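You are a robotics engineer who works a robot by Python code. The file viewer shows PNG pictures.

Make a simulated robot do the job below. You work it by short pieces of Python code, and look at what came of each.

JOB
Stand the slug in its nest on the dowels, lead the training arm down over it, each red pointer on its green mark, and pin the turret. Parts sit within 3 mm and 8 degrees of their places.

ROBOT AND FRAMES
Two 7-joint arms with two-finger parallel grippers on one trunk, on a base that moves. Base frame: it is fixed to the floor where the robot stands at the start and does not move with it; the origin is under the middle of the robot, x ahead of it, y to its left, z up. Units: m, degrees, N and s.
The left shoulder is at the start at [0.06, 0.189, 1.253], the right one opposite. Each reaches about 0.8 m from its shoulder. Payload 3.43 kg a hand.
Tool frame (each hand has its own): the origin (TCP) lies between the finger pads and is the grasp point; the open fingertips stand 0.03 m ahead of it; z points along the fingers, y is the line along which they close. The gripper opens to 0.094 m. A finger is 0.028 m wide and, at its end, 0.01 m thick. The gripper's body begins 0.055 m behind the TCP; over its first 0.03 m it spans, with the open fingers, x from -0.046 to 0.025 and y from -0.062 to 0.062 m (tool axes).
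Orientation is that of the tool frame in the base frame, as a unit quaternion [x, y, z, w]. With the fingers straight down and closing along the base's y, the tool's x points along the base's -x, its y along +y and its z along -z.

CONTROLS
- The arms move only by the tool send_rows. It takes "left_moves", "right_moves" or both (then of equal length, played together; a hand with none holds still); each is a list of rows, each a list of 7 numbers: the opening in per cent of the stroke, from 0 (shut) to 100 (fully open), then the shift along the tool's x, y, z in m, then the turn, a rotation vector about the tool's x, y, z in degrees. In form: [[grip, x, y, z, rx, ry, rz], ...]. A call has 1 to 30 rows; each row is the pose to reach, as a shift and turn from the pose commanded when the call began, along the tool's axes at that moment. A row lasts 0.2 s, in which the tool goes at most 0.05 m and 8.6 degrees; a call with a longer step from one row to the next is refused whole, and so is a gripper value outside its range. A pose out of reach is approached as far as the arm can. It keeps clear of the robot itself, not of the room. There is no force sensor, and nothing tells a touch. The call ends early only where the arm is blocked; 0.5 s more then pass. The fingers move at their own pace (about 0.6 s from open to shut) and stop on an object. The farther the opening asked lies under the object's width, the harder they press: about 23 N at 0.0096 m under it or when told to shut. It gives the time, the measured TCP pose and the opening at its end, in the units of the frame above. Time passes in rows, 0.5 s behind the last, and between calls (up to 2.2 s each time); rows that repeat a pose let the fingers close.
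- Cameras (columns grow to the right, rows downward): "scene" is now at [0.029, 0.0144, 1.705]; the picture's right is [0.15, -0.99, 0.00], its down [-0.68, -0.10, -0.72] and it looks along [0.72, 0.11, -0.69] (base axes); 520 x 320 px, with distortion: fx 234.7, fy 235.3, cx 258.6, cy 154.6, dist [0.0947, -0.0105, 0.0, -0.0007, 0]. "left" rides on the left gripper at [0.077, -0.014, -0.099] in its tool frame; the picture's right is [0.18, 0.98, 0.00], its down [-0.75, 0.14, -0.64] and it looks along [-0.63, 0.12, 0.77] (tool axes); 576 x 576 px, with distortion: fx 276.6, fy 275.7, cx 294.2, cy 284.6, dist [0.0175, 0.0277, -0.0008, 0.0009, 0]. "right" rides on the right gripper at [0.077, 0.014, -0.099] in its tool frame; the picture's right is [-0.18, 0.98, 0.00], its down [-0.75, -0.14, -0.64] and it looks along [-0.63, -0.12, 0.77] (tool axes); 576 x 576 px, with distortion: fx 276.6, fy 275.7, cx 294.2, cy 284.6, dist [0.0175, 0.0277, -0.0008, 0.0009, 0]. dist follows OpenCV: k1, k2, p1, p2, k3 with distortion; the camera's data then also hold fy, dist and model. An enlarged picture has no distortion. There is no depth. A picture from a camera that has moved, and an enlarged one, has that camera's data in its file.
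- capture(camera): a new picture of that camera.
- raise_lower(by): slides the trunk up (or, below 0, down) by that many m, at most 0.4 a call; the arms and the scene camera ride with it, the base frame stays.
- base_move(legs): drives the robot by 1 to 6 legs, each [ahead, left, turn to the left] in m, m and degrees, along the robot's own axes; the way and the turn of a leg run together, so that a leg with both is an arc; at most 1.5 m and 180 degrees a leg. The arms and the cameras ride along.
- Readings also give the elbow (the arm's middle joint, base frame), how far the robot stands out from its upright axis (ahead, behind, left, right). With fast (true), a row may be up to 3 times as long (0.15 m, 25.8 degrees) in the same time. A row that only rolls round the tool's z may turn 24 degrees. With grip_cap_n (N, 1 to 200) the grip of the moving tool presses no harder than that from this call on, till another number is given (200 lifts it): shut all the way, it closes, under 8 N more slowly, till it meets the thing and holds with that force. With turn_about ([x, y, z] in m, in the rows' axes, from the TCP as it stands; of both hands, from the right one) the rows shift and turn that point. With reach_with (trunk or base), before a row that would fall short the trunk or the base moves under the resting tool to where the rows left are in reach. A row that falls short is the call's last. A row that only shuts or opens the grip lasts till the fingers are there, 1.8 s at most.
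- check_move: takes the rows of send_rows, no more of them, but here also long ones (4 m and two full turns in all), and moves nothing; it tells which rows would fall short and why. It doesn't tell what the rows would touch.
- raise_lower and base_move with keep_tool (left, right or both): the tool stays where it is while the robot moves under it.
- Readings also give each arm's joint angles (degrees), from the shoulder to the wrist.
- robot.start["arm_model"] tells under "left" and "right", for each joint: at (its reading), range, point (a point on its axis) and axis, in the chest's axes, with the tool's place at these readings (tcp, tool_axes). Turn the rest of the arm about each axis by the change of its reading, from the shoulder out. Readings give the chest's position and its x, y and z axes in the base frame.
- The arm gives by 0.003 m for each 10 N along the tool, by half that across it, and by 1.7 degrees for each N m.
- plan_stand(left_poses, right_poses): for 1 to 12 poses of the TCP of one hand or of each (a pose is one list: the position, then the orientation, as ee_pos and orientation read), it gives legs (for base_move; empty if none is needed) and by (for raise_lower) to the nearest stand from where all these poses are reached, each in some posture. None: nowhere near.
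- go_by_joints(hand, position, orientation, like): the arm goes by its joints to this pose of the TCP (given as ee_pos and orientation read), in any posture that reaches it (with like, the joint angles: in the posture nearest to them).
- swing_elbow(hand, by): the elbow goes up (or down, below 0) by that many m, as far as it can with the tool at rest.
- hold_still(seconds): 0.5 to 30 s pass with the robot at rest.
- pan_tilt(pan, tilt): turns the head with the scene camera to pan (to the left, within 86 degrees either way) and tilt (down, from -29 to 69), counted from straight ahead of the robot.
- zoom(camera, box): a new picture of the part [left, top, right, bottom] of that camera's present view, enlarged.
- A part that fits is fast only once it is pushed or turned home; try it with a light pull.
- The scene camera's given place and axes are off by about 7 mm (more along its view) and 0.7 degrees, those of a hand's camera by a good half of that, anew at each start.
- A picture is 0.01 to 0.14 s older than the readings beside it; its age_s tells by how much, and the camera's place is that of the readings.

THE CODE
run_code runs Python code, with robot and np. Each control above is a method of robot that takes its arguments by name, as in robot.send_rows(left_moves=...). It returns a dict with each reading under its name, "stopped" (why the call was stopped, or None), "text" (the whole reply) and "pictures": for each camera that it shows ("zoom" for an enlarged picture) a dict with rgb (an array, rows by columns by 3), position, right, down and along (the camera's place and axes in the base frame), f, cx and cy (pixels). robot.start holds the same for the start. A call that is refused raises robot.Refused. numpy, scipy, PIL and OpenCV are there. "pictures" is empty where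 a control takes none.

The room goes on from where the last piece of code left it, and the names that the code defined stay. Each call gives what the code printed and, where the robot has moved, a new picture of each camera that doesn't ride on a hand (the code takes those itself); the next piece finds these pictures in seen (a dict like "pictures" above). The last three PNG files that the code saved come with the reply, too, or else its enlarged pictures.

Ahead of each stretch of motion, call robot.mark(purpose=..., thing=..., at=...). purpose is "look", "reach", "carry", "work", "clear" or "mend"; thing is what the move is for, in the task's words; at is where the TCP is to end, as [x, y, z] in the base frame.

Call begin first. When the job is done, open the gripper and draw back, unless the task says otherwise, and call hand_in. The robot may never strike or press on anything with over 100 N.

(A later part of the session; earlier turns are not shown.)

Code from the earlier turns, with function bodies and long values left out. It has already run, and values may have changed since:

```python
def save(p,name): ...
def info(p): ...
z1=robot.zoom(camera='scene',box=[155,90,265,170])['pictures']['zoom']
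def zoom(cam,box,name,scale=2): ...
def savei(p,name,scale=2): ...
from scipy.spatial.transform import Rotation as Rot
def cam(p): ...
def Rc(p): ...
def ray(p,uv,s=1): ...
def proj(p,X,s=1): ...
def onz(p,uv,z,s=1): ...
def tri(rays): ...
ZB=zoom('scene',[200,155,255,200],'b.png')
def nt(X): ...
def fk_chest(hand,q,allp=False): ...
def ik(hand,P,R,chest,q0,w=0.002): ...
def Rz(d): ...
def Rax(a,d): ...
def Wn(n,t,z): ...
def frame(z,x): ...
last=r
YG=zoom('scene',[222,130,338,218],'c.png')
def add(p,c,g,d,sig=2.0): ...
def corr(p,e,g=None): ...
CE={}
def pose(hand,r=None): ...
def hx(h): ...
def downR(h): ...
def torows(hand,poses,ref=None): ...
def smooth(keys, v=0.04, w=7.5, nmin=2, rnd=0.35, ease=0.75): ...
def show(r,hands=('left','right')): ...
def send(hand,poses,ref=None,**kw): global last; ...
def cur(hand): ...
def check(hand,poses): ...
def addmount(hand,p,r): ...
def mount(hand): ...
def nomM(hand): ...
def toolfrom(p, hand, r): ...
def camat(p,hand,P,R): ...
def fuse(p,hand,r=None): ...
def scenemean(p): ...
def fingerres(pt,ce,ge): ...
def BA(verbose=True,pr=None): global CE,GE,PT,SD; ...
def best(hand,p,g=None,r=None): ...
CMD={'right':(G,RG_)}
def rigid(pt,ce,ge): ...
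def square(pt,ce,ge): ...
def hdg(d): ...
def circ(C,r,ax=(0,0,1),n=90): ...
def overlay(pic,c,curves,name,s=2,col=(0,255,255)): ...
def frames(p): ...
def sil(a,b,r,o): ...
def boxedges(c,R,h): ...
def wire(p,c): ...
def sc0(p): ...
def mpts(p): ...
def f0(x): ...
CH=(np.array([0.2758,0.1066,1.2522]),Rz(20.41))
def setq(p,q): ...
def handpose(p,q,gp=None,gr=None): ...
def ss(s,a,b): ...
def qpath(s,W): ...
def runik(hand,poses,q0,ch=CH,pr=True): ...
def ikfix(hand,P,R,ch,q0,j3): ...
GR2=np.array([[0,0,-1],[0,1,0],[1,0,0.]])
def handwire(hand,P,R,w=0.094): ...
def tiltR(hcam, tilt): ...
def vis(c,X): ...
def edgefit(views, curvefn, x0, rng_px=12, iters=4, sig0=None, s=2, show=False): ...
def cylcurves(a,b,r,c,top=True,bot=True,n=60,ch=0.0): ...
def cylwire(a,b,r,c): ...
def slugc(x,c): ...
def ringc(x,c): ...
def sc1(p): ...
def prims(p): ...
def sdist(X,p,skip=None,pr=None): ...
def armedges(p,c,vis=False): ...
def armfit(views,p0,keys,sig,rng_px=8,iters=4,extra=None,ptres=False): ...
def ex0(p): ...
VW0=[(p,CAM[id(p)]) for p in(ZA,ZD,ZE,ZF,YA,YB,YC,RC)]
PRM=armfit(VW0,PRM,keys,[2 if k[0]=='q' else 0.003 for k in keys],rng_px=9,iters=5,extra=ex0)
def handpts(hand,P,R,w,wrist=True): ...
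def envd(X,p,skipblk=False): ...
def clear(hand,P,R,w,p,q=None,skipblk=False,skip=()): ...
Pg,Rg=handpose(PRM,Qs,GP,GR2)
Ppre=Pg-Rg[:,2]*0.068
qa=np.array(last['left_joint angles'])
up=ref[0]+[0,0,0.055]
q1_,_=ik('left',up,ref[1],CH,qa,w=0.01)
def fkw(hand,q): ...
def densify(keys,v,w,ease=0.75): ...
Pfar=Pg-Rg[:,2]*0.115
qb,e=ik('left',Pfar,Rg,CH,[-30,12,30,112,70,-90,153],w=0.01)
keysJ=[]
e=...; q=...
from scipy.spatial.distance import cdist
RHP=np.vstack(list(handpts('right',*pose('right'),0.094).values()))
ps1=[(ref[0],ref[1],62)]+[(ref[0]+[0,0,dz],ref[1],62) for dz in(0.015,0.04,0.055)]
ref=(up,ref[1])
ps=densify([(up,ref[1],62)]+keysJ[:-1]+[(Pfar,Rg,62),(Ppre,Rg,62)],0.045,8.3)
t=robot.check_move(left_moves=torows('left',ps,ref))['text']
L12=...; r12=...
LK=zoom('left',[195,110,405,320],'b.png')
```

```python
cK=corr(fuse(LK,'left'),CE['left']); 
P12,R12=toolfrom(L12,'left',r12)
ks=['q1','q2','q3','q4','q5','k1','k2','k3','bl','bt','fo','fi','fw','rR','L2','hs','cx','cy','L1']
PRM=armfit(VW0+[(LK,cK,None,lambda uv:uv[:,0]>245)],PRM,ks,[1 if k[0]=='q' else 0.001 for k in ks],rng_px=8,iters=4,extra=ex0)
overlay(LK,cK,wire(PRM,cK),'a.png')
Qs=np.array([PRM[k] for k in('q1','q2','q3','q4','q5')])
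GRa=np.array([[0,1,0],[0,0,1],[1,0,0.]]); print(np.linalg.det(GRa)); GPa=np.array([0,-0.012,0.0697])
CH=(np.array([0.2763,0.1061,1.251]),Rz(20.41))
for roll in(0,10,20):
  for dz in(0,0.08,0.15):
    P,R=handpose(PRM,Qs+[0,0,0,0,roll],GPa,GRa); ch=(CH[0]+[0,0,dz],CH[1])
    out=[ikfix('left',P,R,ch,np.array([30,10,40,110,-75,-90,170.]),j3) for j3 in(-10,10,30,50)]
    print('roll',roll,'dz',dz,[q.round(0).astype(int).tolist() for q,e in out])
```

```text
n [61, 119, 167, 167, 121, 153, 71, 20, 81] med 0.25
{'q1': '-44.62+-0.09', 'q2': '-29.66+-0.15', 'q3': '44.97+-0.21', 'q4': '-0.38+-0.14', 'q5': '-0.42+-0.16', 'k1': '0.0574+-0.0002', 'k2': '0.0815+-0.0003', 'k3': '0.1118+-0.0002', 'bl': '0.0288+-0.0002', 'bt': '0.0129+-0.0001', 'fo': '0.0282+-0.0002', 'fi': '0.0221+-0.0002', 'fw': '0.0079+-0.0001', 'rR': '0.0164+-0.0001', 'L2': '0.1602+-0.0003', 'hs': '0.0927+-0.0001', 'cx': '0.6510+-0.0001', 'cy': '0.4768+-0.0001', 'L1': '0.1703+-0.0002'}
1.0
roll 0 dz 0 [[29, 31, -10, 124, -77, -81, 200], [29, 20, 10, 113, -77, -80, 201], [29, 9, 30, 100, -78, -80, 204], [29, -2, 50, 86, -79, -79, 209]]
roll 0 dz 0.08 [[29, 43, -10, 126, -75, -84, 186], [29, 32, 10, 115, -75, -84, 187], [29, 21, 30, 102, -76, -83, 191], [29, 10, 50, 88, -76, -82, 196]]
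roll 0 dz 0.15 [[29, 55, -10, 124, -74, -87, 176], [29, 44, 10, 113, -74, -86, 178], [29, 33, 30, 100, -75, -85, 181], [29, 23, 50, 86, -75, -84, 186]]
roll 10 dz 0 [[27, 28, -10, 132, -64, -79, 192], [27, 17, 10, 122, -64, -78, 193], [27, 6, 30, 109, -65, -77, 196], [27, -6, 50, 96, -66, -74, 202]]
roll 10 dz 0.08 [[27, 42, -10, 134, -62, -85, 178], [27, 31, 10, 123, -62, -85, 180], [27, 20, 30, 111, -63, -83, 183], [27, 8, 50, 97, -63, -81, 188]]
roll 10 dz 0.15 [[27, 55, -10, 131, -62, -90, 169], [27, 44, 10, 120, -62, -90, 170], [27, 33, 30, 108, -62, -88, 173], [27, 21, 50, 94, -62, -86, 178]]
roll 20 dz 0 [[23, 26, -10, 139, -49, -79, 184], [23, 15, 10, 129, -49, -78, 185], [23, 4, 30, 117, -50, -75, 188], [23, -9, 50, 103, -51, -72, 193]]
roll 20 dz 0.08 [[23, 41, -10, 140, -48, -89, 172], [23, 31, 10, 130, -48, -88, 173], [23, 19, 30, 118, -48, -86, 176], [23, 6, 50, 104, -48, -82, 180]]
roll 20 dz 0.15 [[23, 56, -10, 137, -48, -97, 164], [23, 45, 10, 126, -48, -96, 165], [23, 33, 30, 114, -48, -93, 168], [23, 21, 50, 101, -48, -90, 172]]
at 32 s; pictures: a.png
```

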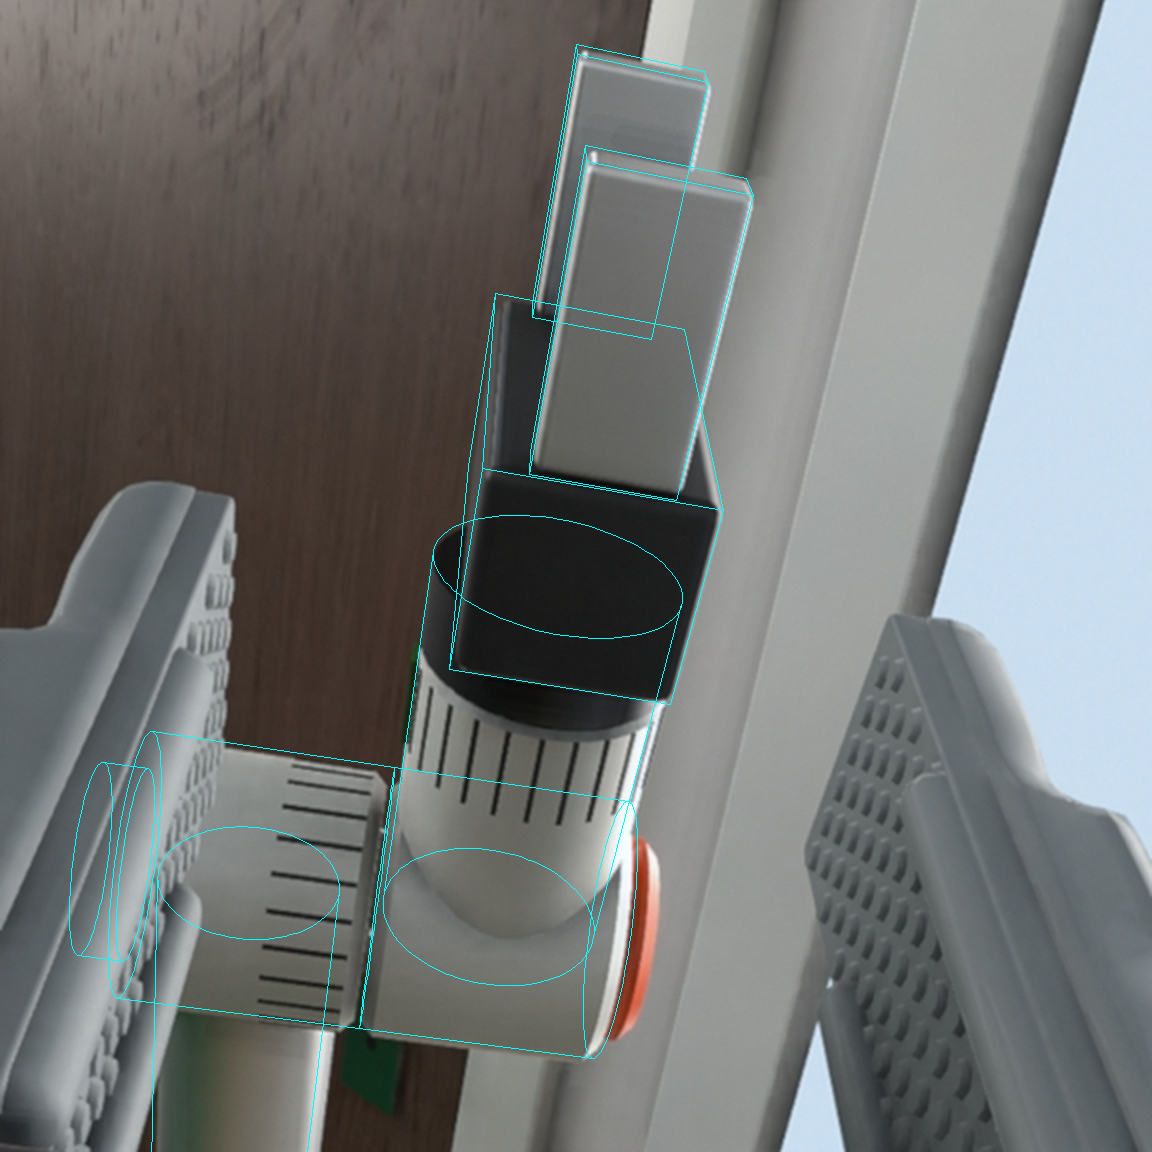

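```python
GRa=np.array([[0,-1,0],[0,0,1],[-1,0,0.]]); print(np.linalg.det(GRa)); GPa=np.array([0,-0.012,0.0697])
QH=np.array([0,30,75,50,0.])
def prof(s,a,b): 
    return ss(s,a,b)
def q1path(s): return Qs+(QH-Qs)*np.array([ss(s,0.12,0.9),s,s,s,s])
q=np.array([29,9,30,100,-78,-80,24.])
for s_ in np.linspace(0,1,14):
    qq=q1path(s_); P,R=handpose(PRM,qq,GPa,GRa); q,e=ik('left',P,R,CH,q,w=0.01)
    print(qq.round(0),nt(P).round(3),q.round(0),round(e,1),clear('left',P,R,0.058,setq(PRM,qq),q,skip=('blk','fin1','fin-1')),'R %.0f'%(1000*cdist(np.vstack(list(handpts('left',P,R,0.058).values())),RHP).min()))
print([ikfix('left',P,R,CH,q,j3)[0].round(0).tolist() for j3 in(20,50,70)])
GRb=np.array([[0,0,1],[0,-1,0],[1,0,0.]]); print(np.linalg.det(GRb)); GPb=np.array([-0.018,0,0.073]); QG=np.array([0,30,75,75,90.])
q=np.array([0,50,30,80,-100,-80,0.])
for s_ in np.linspace(0,1,8):
    qq=QH+(QG-QH)*s_; P,R=handpose(PRM,qq,GPb,GRb); q,e=ik('right',P,R,CH,q,w=0.01)
    print(qq.round(0),nt(P).round(3),nt(R[:,2]).round(2),q.round(0),round(e,1),clear('right',P,R,0.026,setq(PRM,qq),q,skip=('blk','fin1','fin-1','R')))
```

```text
1.0
[-45. -30.  45.  -0.  -0.] [0.809 0.222 1.324] [ 29.   9.  30. 100. -78. -80.  24.] 0.0 ['fing-R 13', 'body-W 28'] R 381
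[-45. -25.  47.   3.  -0.] [0.78  0.192 1.32 ] [ 27.   2.  35. 108. -75. -79.   9.] 0.0 ['fing-R 13', 'body-W 28'] R 343
[-44. -20.  50.   7.  -0.] [0.751 0.162 1.31 ] [ 24.  -5.  39. 115. -72. -79.  -7.] 0.0 ['fing-R 13', 'body-W 28'] R 309
[-42. -16.  52.  11.  -0.] [0.728 0.132 1.295] [ 19. -12.  44. 121. -64. -77. -24.] 0.0 ['fing-R 13', 'body-W 28'] R 278
[-38. -11.  54.  15.  -0.] [0.712 0.1   1.276] [ 10. -17.  50. 126. -49. -76. -42.] 0.0 ['fing-R 13', 'body-W 28'] R 245
[-33.  -7.  57.  19.  -0.] [0.707 0.067 1.252] [ -5. -17.  55. 127. -28. -77. -62.] 0.0 ['fing-R 13', 'body-W 28'] R 214
[-26.  -2.  59.  23.  -0.] [0.711 0.035 1.225] [-21. -12.  60. 123.  -5. -81. -79.] 0.0 ['fing-R 13', 'body-W 28'] R 169
[-20.   2.  61.  27.  -0.] [0.725 0.005 1.195] [-34.  -2.  62. 114.  15. -83. -92.] 0.0 ['fing-R 13', 'body-W 28'] R 139
[-13.   7.  63.  31.  -0.] [ 0.745 -0.018  1.163] [ -41.   10.   61.  103.   28.  -84. -104.] 0.0 ['fing-R 13', 'body-W 28'] R 108
[-8. 12. 66. 34. -0.] [ 0.767 -0.035  1.13 ] [ -44.   22.   58.   93.   37.  -84. -116.] 0.0 ['fing-R 13', 'body-W 28'] R 90
[-3. 16. 68. 38. -0.] [ 0.787 -0.045  1.096] [ -45.   33.   54.   84.   43.  -83. -129.] 0.0 ['fing-R 13', 'body-W 28'] R 83
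[-1. 21. 70. 42. -0.] [ 0.799 -0.05   1.062] [ -45.   43.   51.   77.   46.  -84. -140.] 0.0 ['fing-R 13', 'body-W 29'] R 76
[ 0. 25. 73. 46. -0.] [ 0.802 -0.051  1.029] [ -45.   51.   49.   73.   46.  -84. -150.] 0.0 ['fing-R 13', 'body-W 29'] R 78
[ 0. 30. 75. 50.  0.] [ 0.802 -0.048  0.997] [ -45.   58.   47.   69.   46.  -86. -159.] 0.0 ['fing-R 13', 'body-W 29'] R 89
[[-45.0, 71.0, 20.0, 89.0, 46.0, -90.0, -155.0], [-45.0, 56.0, 50.0, 66.0, 46.0, -85.0, -160.0], [-45.0, 48.0, 70.0, 47.0, 46.0, -80.0, -165.0]]
1.0
[ 0. 30. 75. 50.  0.] [ 0.814 -0.065  1.002] [-0.01  0.91 -0.42] [   8.   63.   20.   67. -110.  -72.   31.] 0.0 ['fing-W 39', 'body-W 58']
[ 0. 30. 75. 54. 13.] [ 0.81  -0.061  0.999] [ 0.21  0.91 -0.36] [  9.  57.  29.  75. -93. -69.  16.] 0.0 ['fing-W 39', 'body-W 50']
[ 0. 30. 75. 57. 26.] [ 0.806 -0.056  0.996] [ 0.42  0.86 -0.28] [  7.  53.  36.  81. -74. -71.   2.] 0.0 ['fing-W2 39', 'body-W 40']
[ 0. 30. 75. 61. 39.] [ 0.803 -0.05   0.993] [ 0.62  0.76 -0.19] [  4.  52.  42.  84. -55. -78.  -8.] 0.0 ['body-W 31', 'fing-W 39']
[ 0. 30. 75. 64. 51.] [ 0.8   -0.043  0.991] [ 0.78  0.62 -0.12] [ -3.  53.  47.  86. -35. -88. -12.] 0.0 ['body-cW 26', 'cam-plate 34']
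[ 0. 30. 75. 68. 64.] [ 0.798 -0.035  0.989] [ 0.9   0.44 -0.05] [-13.  54.  49.  85. -13. -96.  -9.] 0.0 ['body-cW 22', 'cam-plate 25']
[ 0. 30. 75. 71. 77.] [ 0.796 -0.027  0.988] [ 0.97  0.23 -0.01] [-25.  56.  50.  83.  11. -98.  -2.] 0.0 ['cam-plate 19', 'body-cW 19']
[ 0. 30. 75. 75. 90.] [ 0.796 -0.018  0.987] [1.   0.01 0.  ] [-35.  58.  48.  80.  35. -94.   3.] 0.0 ['cam-plate 17', 'body-cW 18']
at 32 s; pictures: none, as the robot has not moved
```

```python
QH=np.array([0,30,75,45,0.])
F0=frames(PRM); B0=F0['R5']; T0=F0['T']
Pa_,Ra_=handpose(PRM,Qs,GPa,GRa); Ppre=Pa_-Ra_[:,2]*0.06
ref=((2*P12+CMD['left'][0]*0+np.array(r12['left_ee_pos'])*0)/2,R12)
p0b=B0.T@(ref[0]-T0); dR=Rot.from_matrix((B0@GR2).T@ref[1]); print(p0b,np.degrees(dR.as_rotvec()))
def swing(s):
    Rb=Rz(-90*s)@GR2@Rax([0,0,1],180*s)@Rot.from_rotvec(dR.as_rotvec()*(1-s)).as_matrix()
    rad=np.interp(s,[0,1],[p0b[0],0.072])+0.022*np.sin(np.pi*s)
    Pb=Rz(-90*s)@np.array([rad,p0b[1]*(1-s),np.interp(s,[0,1],[p0b[2],0.0697])+0.012*np.sin(np.pi*s)])
    return T0+B0@Pb,B0@Rb,62+26*ss(s,0.6,1)
print(np.degrees(Rot.from_matrix(swing(1)[1].T@Ra_).magnitude()),swing(1)[0]-Ppre)
ps=densify([swing(s) for s in np.linspace(0,1,41)],0.045,8.4,ease=0.6); print(len(ps))
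q=np.array(last['left_joint angles'])
for P,R,g in ps:
    q,e=ik('left',P,R,CH,q,w=0.01); print(nt(P).round(3),q.round(0),round(e,1),clear('left',P,R,g*0.00094,PRM,q))
print(robot.check_move(left_moves=torows('left',ps,ref))['text'])
```

```text
[ 0.0853 -0.0048  0.0724] [-0.0356 -0.3184  0.1664]
1.5398090797670174e-14 [ 0. -0. -0.]
26
[0.755 0.159 1.305] [-34.   1.  53.  98.  73. -97. 149.] 0.0 ['fing-blk 29', 'body-blk 112']
[0.75  0.161 1.306] [-33.  -1.  53. 102.  70. -96. 144.] 0.0 ['fing-blk 31', 'body-blk 113']
[0.745 0.164 1.307] [-33.  -4.  52. 107.  66. -95. 139.] 0.0 ['fing-blk 34', 'body-blk 115']
[0.74  0.167 1.308] [-32.  -6.  52. 112.  62. -94. 133.] 0.0 ['fing-blk 36', 'body-blk 117']
[0.735 0.171 1.309] [-30.  -8.  51. 116.  57. -93. 127.] 0.0 ['fing-blk 38', 'body-blk 118']
[0.731 0.175 1.311] [-28. -10.  50. 121.  51. -92. 121.] 0.0 ['fing-blk 38', 'body-blk 120']
[0.727 0.18  1.312] [-25. -12.  49. 125.  45. -91. 116.] 0.0 ['fing-blk 38', 'body-W 119']
[0.723 0.185 1.313] [-21. -13.  48. 129.  38. -90. 110.] 0.0 ['fing-blk 38', 'body-W 117']
[0.721 0.191 1.314] [-17. -15.  47. 132.  30. -89. 104.] 0.0 ['fing-blk 39', 'body-W 115']
[0.718 0.196 1.316] [-11. -16.  46. 135.  22. -88.  98.] 0.0 ['fing-blk 40', 'body-W 115']
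[0.717 0.202 1.317] [ -5. -17.  45. 137.  12. -87.  92.] 0.0 ['fing-blk 41', 'body-W 112']
[0.716 0.208 1.318] [  2. -17.  44. 138.   2. -86.  87.] 0.0 ['fing-blk 41', 'body-W 110']
[0.717 0.215 1.319] [  8. -17.  42. 138.  -9. -84.  82.] 0.0 ['fing-W 39', 'body-cW 109']
[0.718 0.221 1.321] [ 15. -17.  42. 137. -19. -83.  77.] 0.0 ['fing-W 37', 'body-cW 107']
[0.719 0.227 1.322] [ 21. -16.  41. 136. -28. -82.  72.] 0.0 ['fing-W 36', 'body-cW 104']
[0.722 0.233 1.323] [ 26. -16.  41. 133. -37. -81.  68.] 0.0 ['fing-W 33', 'body-cW 100']
[0.725 0.238 1.323] [ 30. -15.  41. 130. -45. -81.  64.] 0.0 ['fing-W 28', 'body-cW 96']
[0.729 0.243 1.324] [ 33. -13.  41. 127. -52. -81.  59.] 0.0 ['fing-W 24', 'body-cW 92']
[0.733 0.248 1.325] [ 35. -11.  41. 123. -58. -81.  55.] 0.0 ['fing-W 22', 'body-cW 89']
[0.738 0.252 1.325] [ 37.  -9.  41. 119. -64. -81.  50.] 0.0 ['fing-W 23', 'body-cW 86']
[0.743 0.255 1.325] [ 38.  -7.  41. 115. -69. -82.  46.] 0.0 ['fing-W 26', 'body-cW 85']
[0.748 0.259 1.325] [ 39.  -5.  40. 111. -73. -82.  41.] 0.0 ['fing-W 31', 'body-cW 83']
[0.754 0.261 1.325] [ 39.  -3.  40. 107. -77. -83.  37.] 0.0 ['fing-blk 34', 'body-cW 81']
[0.76  0.263 1.325] [ 39.  -0.  40. 102. -81. -84.  32.] 0.0 ['fing-blk 33', 'body-cW 78']
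[0.765 0.264 1.325] [ 39.   2.  39.  98. -84. -85.  28.] 0.0 ['fing-blk 32', 'body-cW 75']
[0.767 0.264 1.324] [ 39.   3.  39.  97. -85. -86.  26.] 0.0 ['fing-blk 32', 'body-cW 74']
left hand would fall short: row 26 (row 26: joint 7 at its end (1 is at the shoulder); short by 0.001 m and 75.0 degrees; another posture of the arm reaches the last pose; with reach_with the robot looks for a place from which the rows are in reach)
at 32 s; pictures: scene
```

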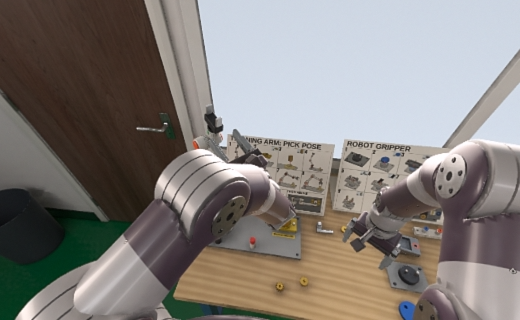

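```python
def torows(hand,poses,ref=None):
    P0,R0=ref or pose(hand); out=[]; prev=np.zeros(3)
    for P,R,g in poses:
        v=np.degrees(Rot.from_matrix(R0.T@R).as_rotvec()); n=np.linalg.norm(v)
        if n>90:
            v2=v-360*v/n
            if np.linalg.norm(v2-prev)<np.linalg.norm(v-prev): v=v2
        prev=v; out.append([float(g)]+(R0.T@(np.array(P)-P0)).tolist()+v.tolist())
    return out
print(np.array(torows('left',ps,ref))[-3:])
t=robot.check_move(left_moves=torows('left',ps,ref))['text']; print(t)
if 'every row' in t:
    robot.mark(purpose='reach',thing='training arm',at=Pa_.tolist())
    send('left',ps,ref); CMD['left']=(Ppre,Ra_)
    L13=robot.capture(camera='left')['pictures']['left']; savei(L13,'a.png'); r13=last
    LL=zoom('left',[150,20,440,310],'b.png')
```

```text
[[ 86.9182  -0.0005  -0.0711   0.0797  -8.5145 117.7964 127.2692]
 [ 87.8523  -0.002   -0.0683   0.0839  -1.9141 124.8887 127.4662]
 [ 88.      -0.0025  -0.0673   0.0853   0.5387 127.315  127.3942]]
every row is in reach
t 38.3 stopped None chest [0.2757, 0.1048, 1.2534]
left [0.6251, 0.5122, 1.3253] [0.764  0.2635 1.3253] [0.236, 0.666, -0.058, 0.705] w 0.0826 [39.0, 3.5, 36.9, 99.3, -85.0, -85.9, 25.2]
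rows 26 err mm [-2.1 -1.8  0.9] deg [-0.18 -0.11 -0.11]
["left joints allow a turn about the tool's z of: [210.0, -150.0]"]
at 38 s; pictures: scene, a.png, b.png
```

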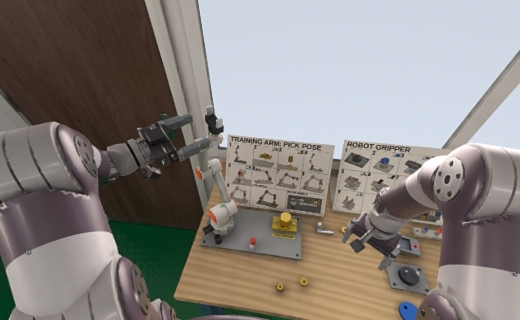

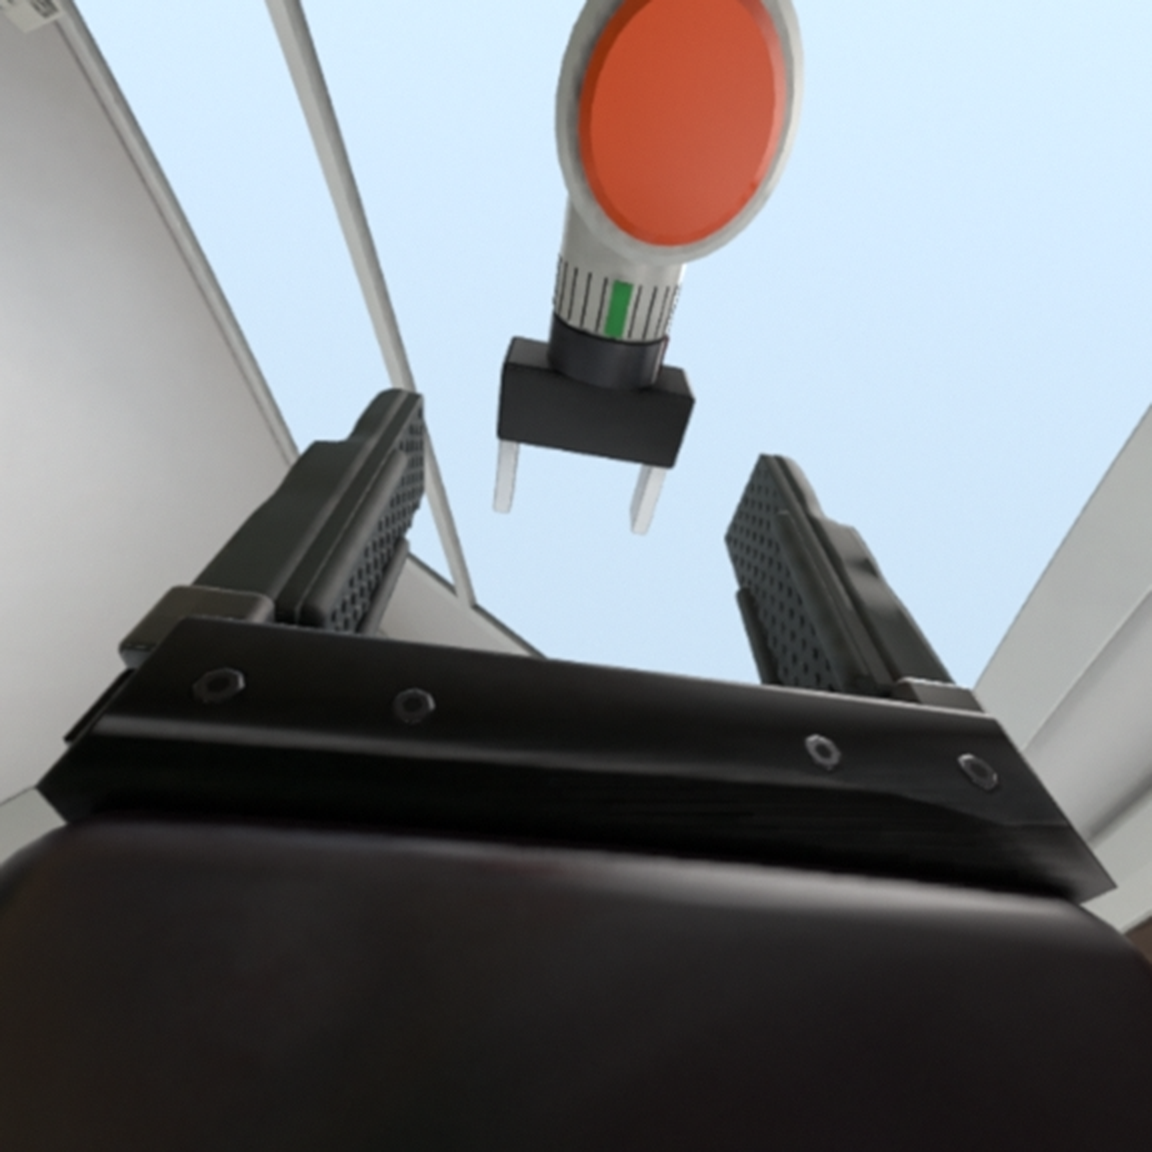

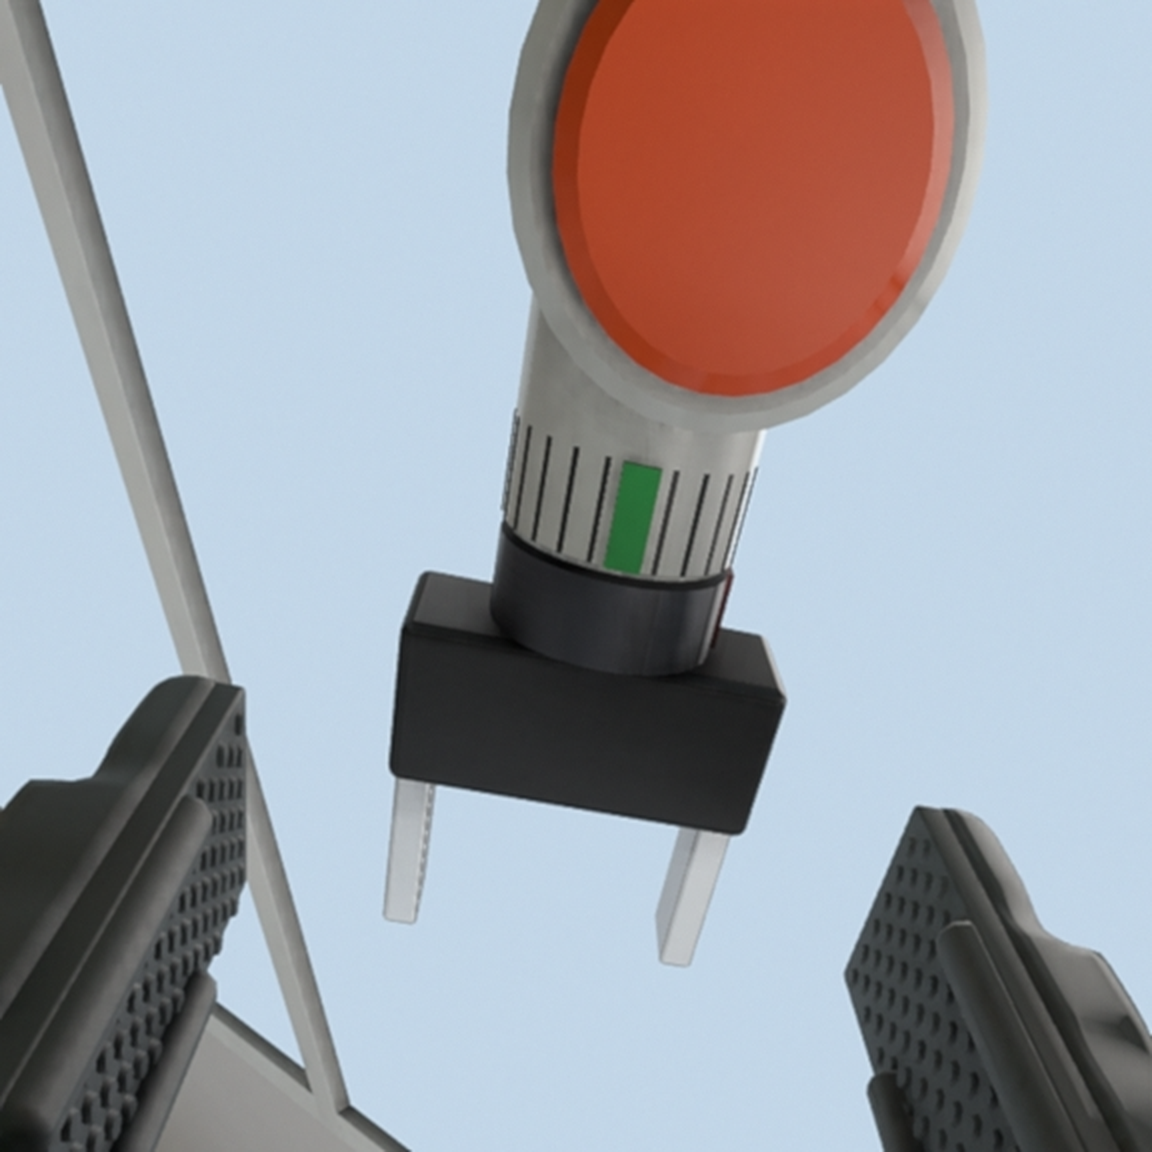

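```python
P13,R13=toolfrom(L13,'left',r13); cL=corr(camat(LL,'left',P13,R13),CE['left']); print(P13)
def shiftp(p,d):
    q=dict(p); q['cx']+=d[0]; q['cy']+=d[1]; q['hs']+=d[2]; return q
PRM.update(dx=0.,dy=0.,dz=0.,ex=0.,ey=0.,ez=0.,cW0=-0.0225,rcW=0.016)
ks=['q1','q2','q3','q4','q5','k1','k2','k3','bl','bt','fo','fi','fw','rR','L2','hs','cx','cy','L1','cW0','rcW','dx','dy','dz','ex','ey','ez']
VW1=VW0+[(LK,cK,lambda p:shiftp(p,[p['ex'],p['ey'],p['ez']]),lambda uv:uv[:,0]>245),(LL,cL,lambda p:shiftp(p,[p['dx'],p['dy'],p['dz']]),lambda uv:uv[:,1]>300)]
PRM=armfit(VW1,PRM,ks,[1 if k[0]=='q' else (0.0007 if k[0] in 'de' else 0.001) for k in ks],rng_px=8,iters=4,extra=ex0)
overlay(LL,cL,wire(shiftp(PRM,[PRM['dx'],PRM['dy'],PRM['dz']]),cL),'a.png')
Qs=np.array([PRM[k] for k in('q1','q2','q3','q4','q5')])
ref=(P13-np.array([PRM['dx'],PRM['dy'],PRM['dz']]),R13)
Pa_,Ra_=handpose(PRM,Qs,GPa,GRa); print('to grasp in tool axes',R13.T@(Pa_-ref[0])*1000,np.degrees(Rot.from_matrix(R13.T@Ra_).as_rotvec()))
```

```text
[0.6256 0.5123 1.3257]
n [61, 120, 166, 166, 123, 152, 71, 20, 90, 86] med 0.25
{'q1': '-44.59+-0.08', 'q2': '-29.51+-0.15', 'q3': '44.82+-0.22', 'q4': '-0.38+-0.12', 'q5': '-0.46+-0.14', 'k1': '0.0579+-0.0002', 'k2': '0.0816+-0.0002', 'k3': '0.1120+-0.0002', 'bl': '0.0288+-0.0001', 'bt': '0.0128+-0.0001', 'fo': '0.0281+-0.0001', 'fi': '0.0220+-0.0001', 'fw': '0.0078+-0.0001', 'rR': '0.0165+-0.0001', 'L2': '0.1602+-0.0003', 'hs': '0.0928+-0.0001', 'cx': '0.6508+-0.0001', 'cy': '0.4768+-0.0001', 'L1': '0.1703+-0.0002', 'cW0': '-0.0244+-0.0001', 'rcW': '0.0147+-0.0002', 'dx': '-0.0005+-0.0003', 'dy': '-0.0001+-0.0002', 'dz': '0.0007+-0.0002', 'ex': '-0.0002+-0.0002', 'ey': '-0.0007+-0.0003', 'ez': '-0.0008+-0.0001'}
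to grasp in tool axes [ 0.83    1.273  60.2135] [0.0417 0.2607 0.091 ]
at 38 s; pictures: a.png
```

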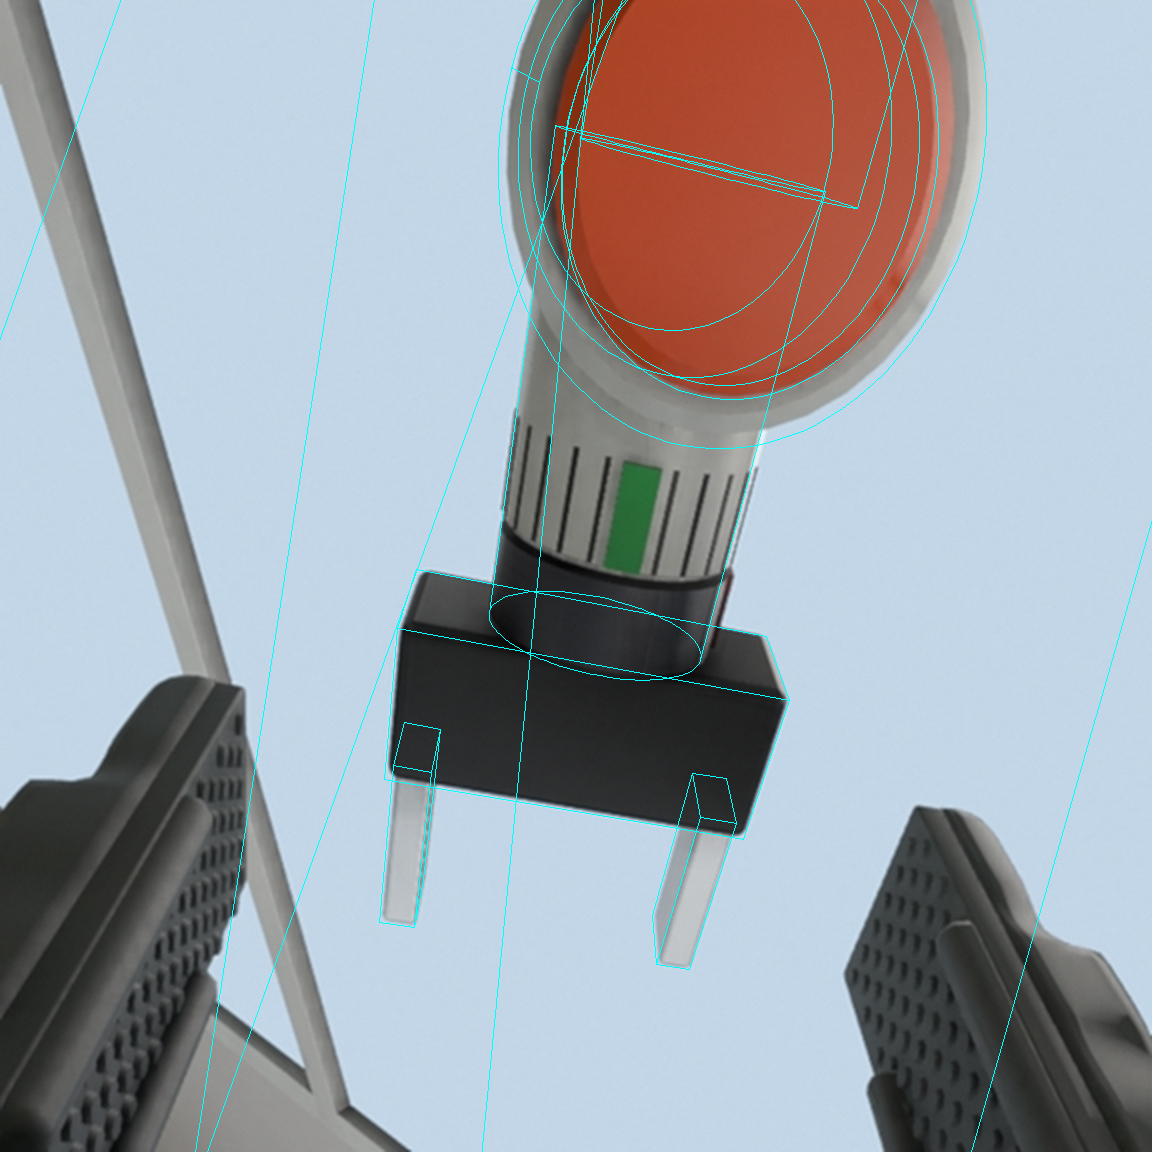

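```python
ps=smooth([(*ref,88),(Pa_,Ra_,80)],v=0.03)+[(Pa_,Ra_,0)]
robot.mark(purpose='reach',thing='training arm',at=Pa_.tolist())
send('left',ps,ref); CMD['left']=(Pa_,Ra_)
L14=robot.capture(camera='left')['pictures']['left']; savei(L14,'a.png'); r14=last
LM=zoom('left',[150,70,440,360],'b.png'); YS=zoom('scene',[170,100,240,165],'c.png')
print(toolfrom(L14,'left',last)[0],Pa_)
```

```text
t 40.6 stopped None chest [0.2755, 0.1055, 1.2531]
left [0.6839, 0.4908, 1.3239] [0.8117 0.223  1.3239] [0.239, 0.667, -0.055, 0.704] w 0.0628 [29.3, 6.2, 36.0, 96.2, -78.0, -79.3, 25.2]
rows 6 err mm [ 2.2  1.6 -0.7] deg [ 0.32 -0.06 -0.08]
["left joints allow a turn about the tool's z of: [210.0, -150.0]"]
[0.6838 0.4899 1.3241] [0.6817 0.4892 1.3246]
at 41 s; pictures: scene, a.png, b.png, c.png
```

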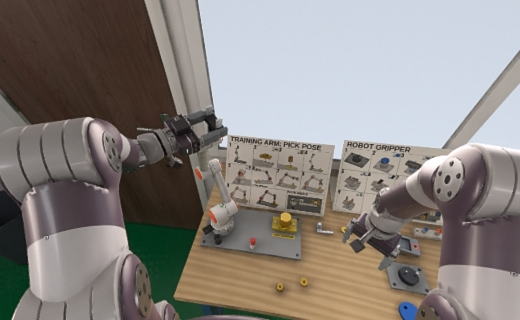

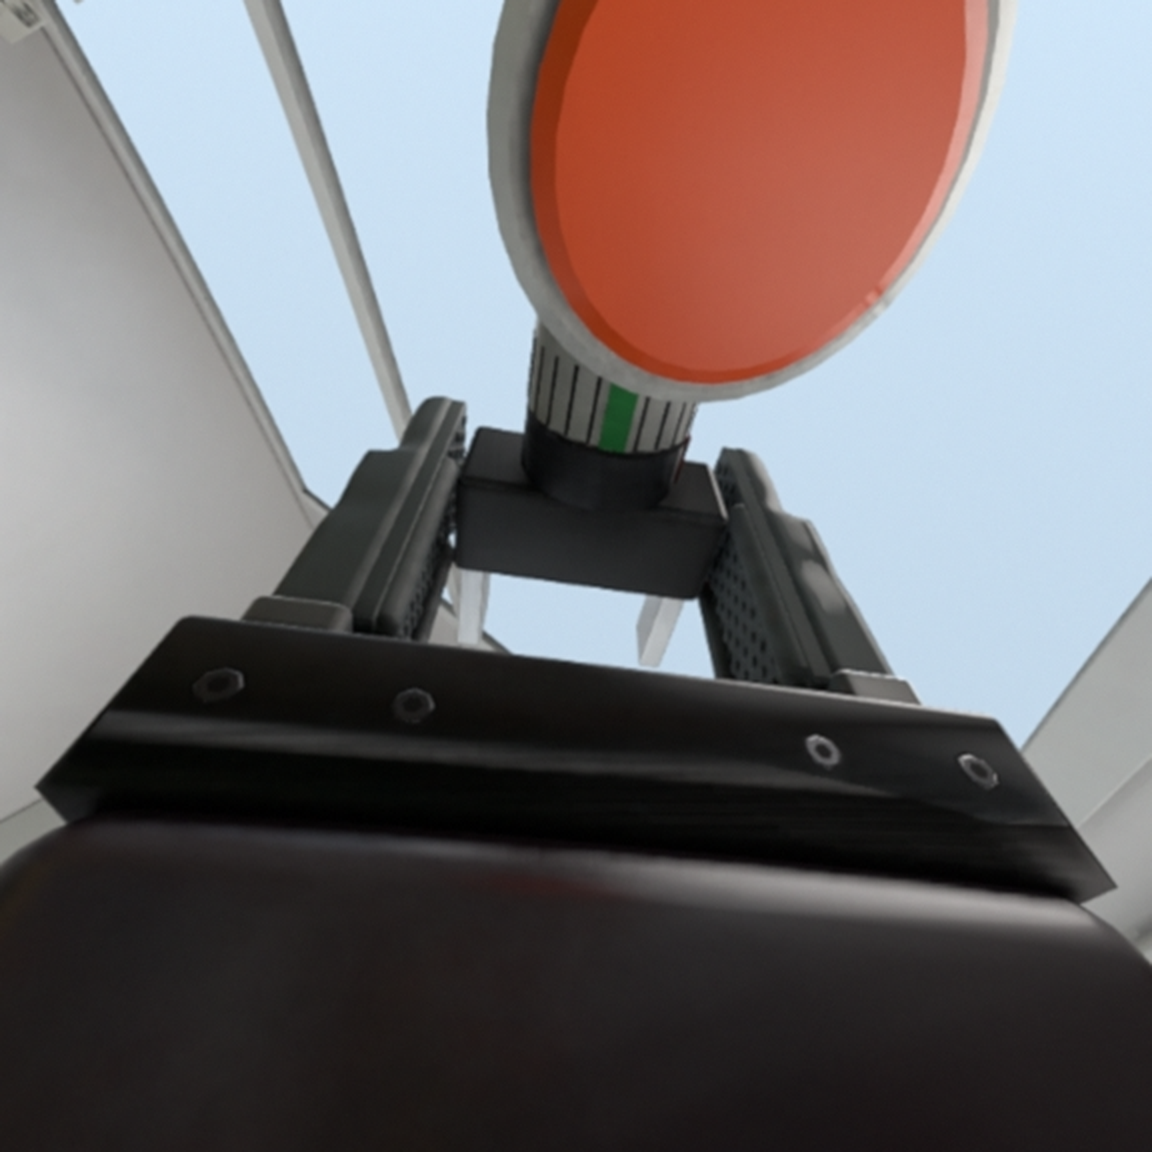

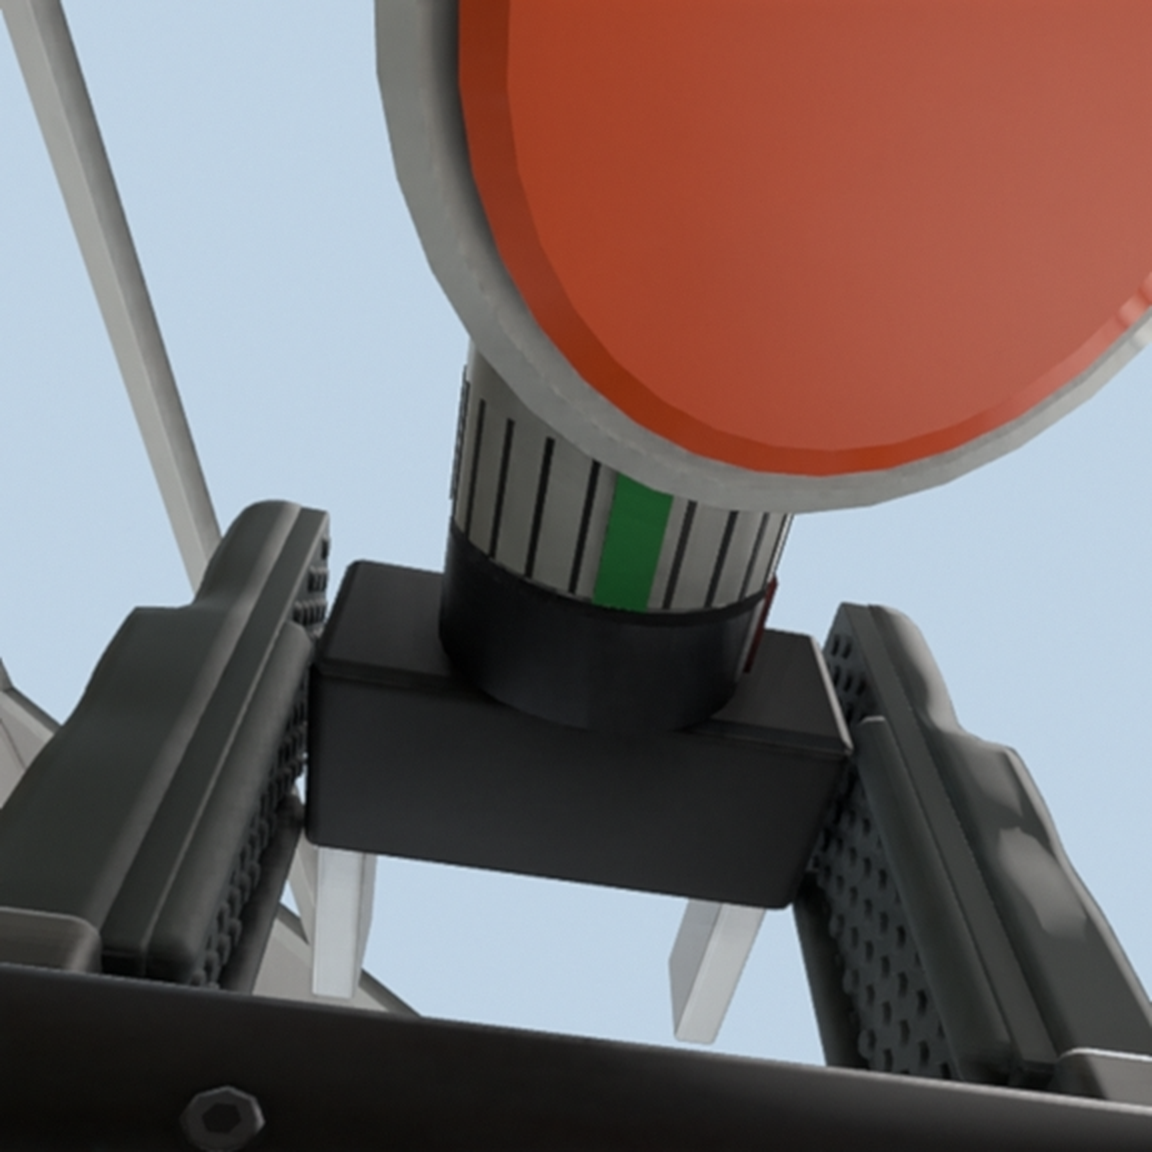

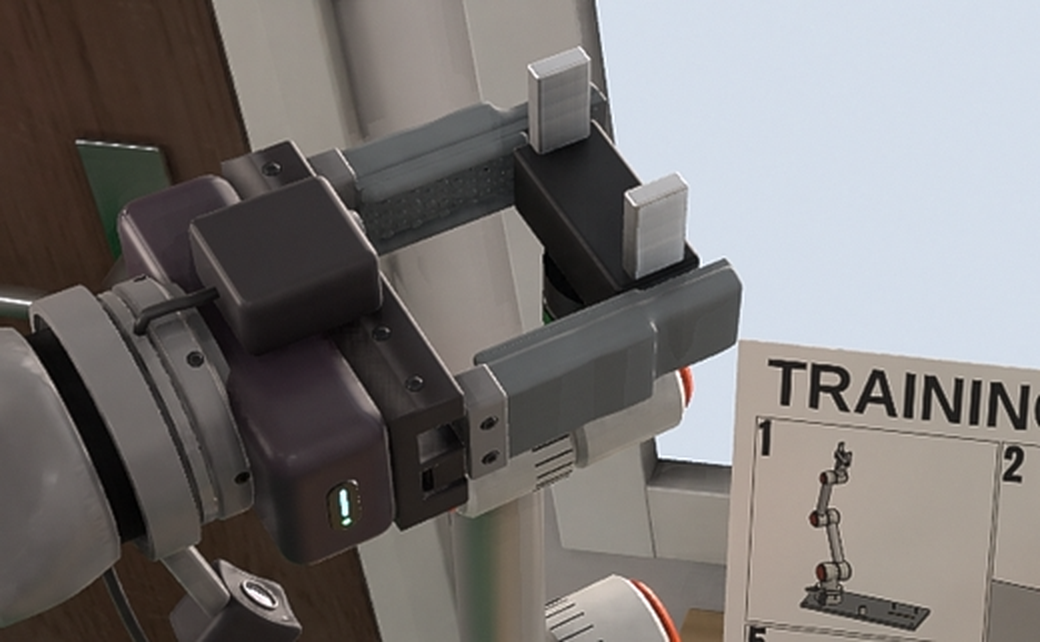

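```python
def blockinhand(pic,hand,P,R,p,mask,sig=(0.002,1.0),name=None):
    # correct the hand pose (P,R) so that the model p matches the picture; returns the hand pose
    from scipy.ndimage import gaussian_filter
    def mk(x): 
        R2=R@Rot.from_rotvec(np.radians(x[3:])).as_matrix(); return P+R@x[:3],R2
    c0=corr(camat(pic,hand,P,R),CE[hand]); X,T,K=armedges(p,c0,True); K&=((X-c0['position'])@Rc(c0))[:,2]>0.03; K&=mask(proj(c0,X,2))
    def cf(x,c):
        P2,R2=mk(x); M=R@R2.T; return P+(X-P2)@M.T,T@M.T,K
    x=edgefit([(pic,c0)],cf,np.zeros(6),rng_px=12,iters=5,sig0=[sig[0]]*3+[sig[1]]*3)
    P2,R2=mk(x); print('hand corr',(x[:3]*1000).round(2),x[3:].round(2))
    if name: c=corr(camat(pic,hand,P2,R2),CE[hand]); overlay(pic,c,wire(p,c),name)
    return P2,R2
P14,R14=toolfrom(L14,'left',r14)
m14=lambda uv:(uv[:,1]>340)&(uv[:,0]>305)&(uv[:,0]<850)&~((uv[:,1]<530)&(uv[:,0]>490))
Ph,Rh=blockinhand(LM,'left',P14,R14,PRM,m14,sig=(0.001,0.2),name='a.png')
F0=frames(PRM); GPa2=F0['R5'].T@(Ph-F0['T']); GRa2=F0['R5'].T@Rh; print(GPa2,np.degrees(Rot.from_matrix(GRa.T@GRa2).as_rotvec()))
QH=np.array([0,30,75,45,0.])
def q1path(s): return Qs+(QH-Qs)*np.array([ss(s,0.12,0.9),s,s,s,s])
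SS=np.linspace(0,1,101); KP=[(*handpose(PRM,q1path(s),GPa2,GRa2),0) for s in SS]
psA=densify(KP[:17],0.025,5.5); psB=densify(KP[16:],0.035,6.2); print(len(psA),len(psB))
print(robot.check_move(left_moves=torows('left',psA[1::2]+psB,(Ph,Rh)))['text'])
```

```text
n 60 med 0.3
hand corr [-1.18 -1.   -0.13] [ 0.09  1.28 -0.06]
[-0.0003 -0.0105  0.0699] [0.2556 1.303  0.2416]
6 23
every row is in reach
at 41 s; pictures: scene, a.png
```

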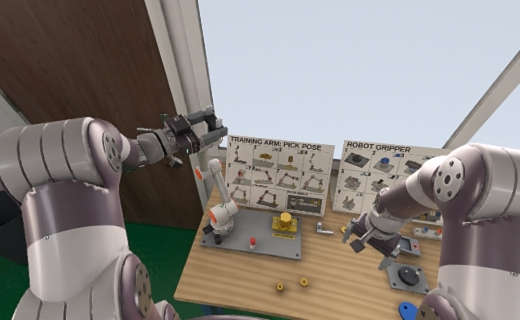

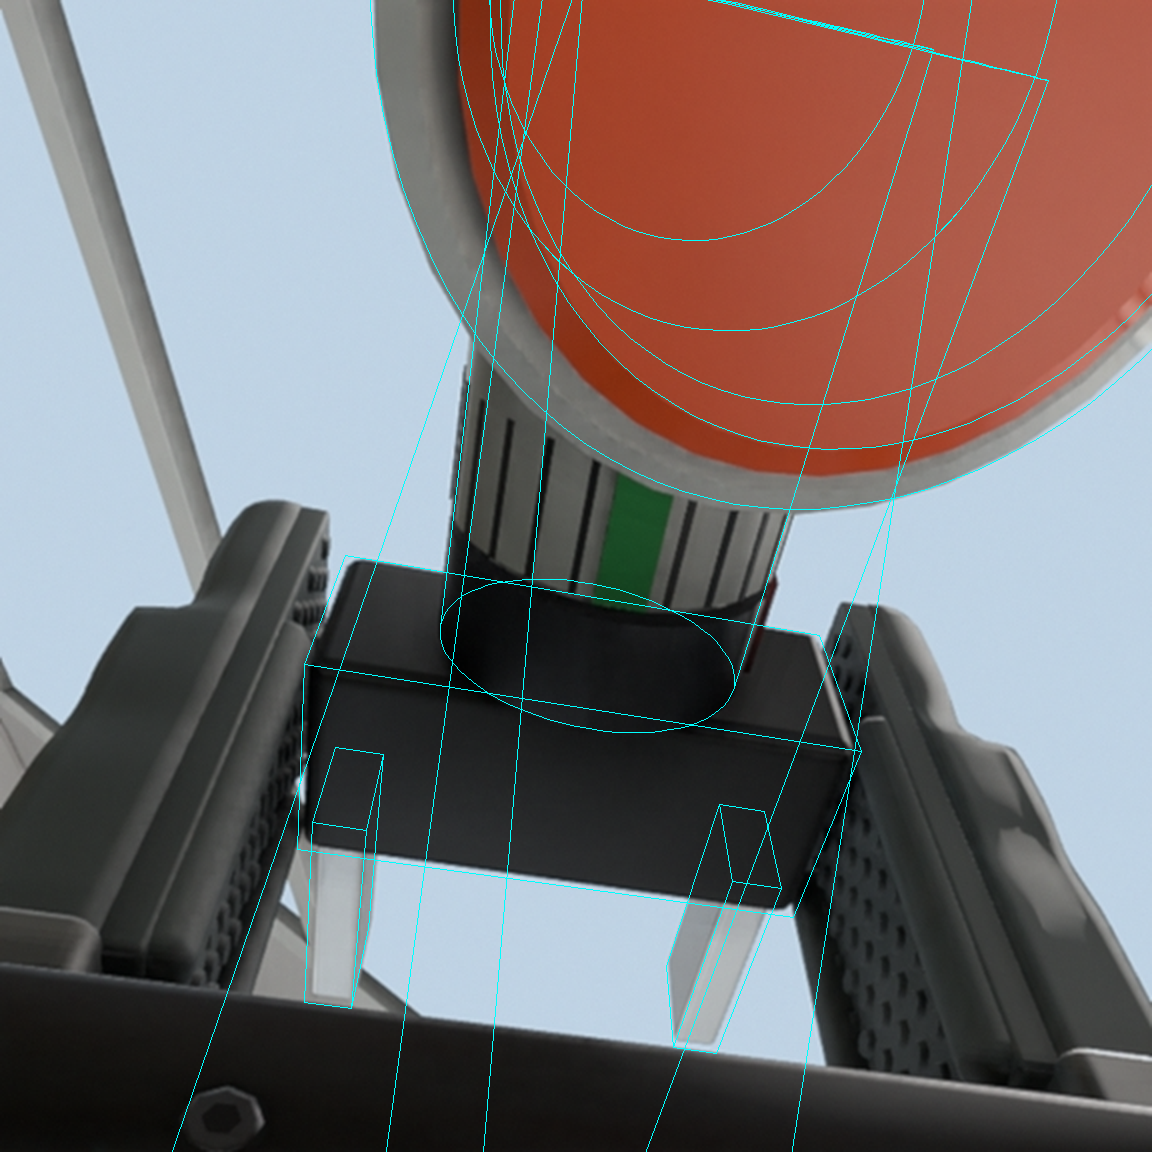

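```python
def blockinhand(pic,hand,P,R,p,mask,free=(0,1,2),name=None,rp=12):
    free=list(free)
    def mk(y): 
        x=np.zeros(6); x[free]=y; return P+R@x[:3],R@Rot.from_rotvec(np.radians(x[3:])).as_matrix()
    c0=corr(camat(pic,hand,P,R),CE[hand]); X,T,K=armedges(p,c0,True); K&=((X-c0['position'])@Rc(c0))[:,2]>0.03; K&=mask(proj(c0,X,2))
    def cf(x,c):
        P2,R2=mk(x); M=R@R2.T; return P+(X-P2)@M.T,T@M.T,K
    x=edgefit([(pic,c0)],cf,np.zeros(len(free)),rng_px=rp,iters=5)
    P2,R2=mk(x); print('hand corr',x.round(4))
    if name: c=corr(camat(pic,hand,P2,R2),CE[hand]); overlay(pic,c,wire(p,c),name)
    return P2,R2
Ph,Rh=blockinhand(LM,'left',P14,R14,PRM,m14)
Ph=(Ph+Pa_+P14)/3
GPa2=F0['R5'].T@(Ph-F0['T']); GRa2=F0['R5'].T@Rh; print(GPa2,np.degrees(Rot.from_matrix(GRa.T@GRa2).as_rotvec()))
KP=[(*handpose(PRM,q1path(s),GPa2,GRa2),0) for s in SS]
psA=densify(KP[:17],0.025,5.5)
robot.mark(purpose='work',thing='training arm',at=KP[-1][0].tolist())
send('left',psA,(Ph,Rh)); CMD['left']=psA[-1][:2]
LN=zoom('left',[150,70,440,360],'b.png'); r15=last; YT=zoom('scene',[170,110,300,250],'c.png')
P15,R15=toolfrom(LN,'left',last); print((P15-CMD['left'][0])*1000,np.degrees(Rot.from_matrix(CMD['left'][1].T@R15).as_rotvec()))
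overlay(YT,sc1(YT),wire(setq(PRM,q1path(0.16)),sc1(YT)),'c.png')
```

```text
n 51 med 0.49
hand corr [-0.     -0.0008 -0.0002]
[-0.0006 -0.011   0.0691] [0.1699 0.0207 0.3001]
t 42.2 stopped None chest [0.2771, 0.1061, 1.2558]
left [0.6481, 0.412, 1.3099] [0.7508 0.1616 1.3099] [0.359, 0.612, 0.085, 0.699] w 0.0628 [24.1, -6.2, 40.3, 114.5, -71.2, -78.5, -7.9]
rows 6 err mm [-0.7  1.4  0.2] deg [ 0.48 -0.11  0.29]
["left joints allow a turn about the tool's z of: [170.0, -180.0]"]
[-1.4053  1.8288  0.3662] [-0.12    0.1463  0.4353]
at 42 s; pictures: scene, b.png, c.png
```

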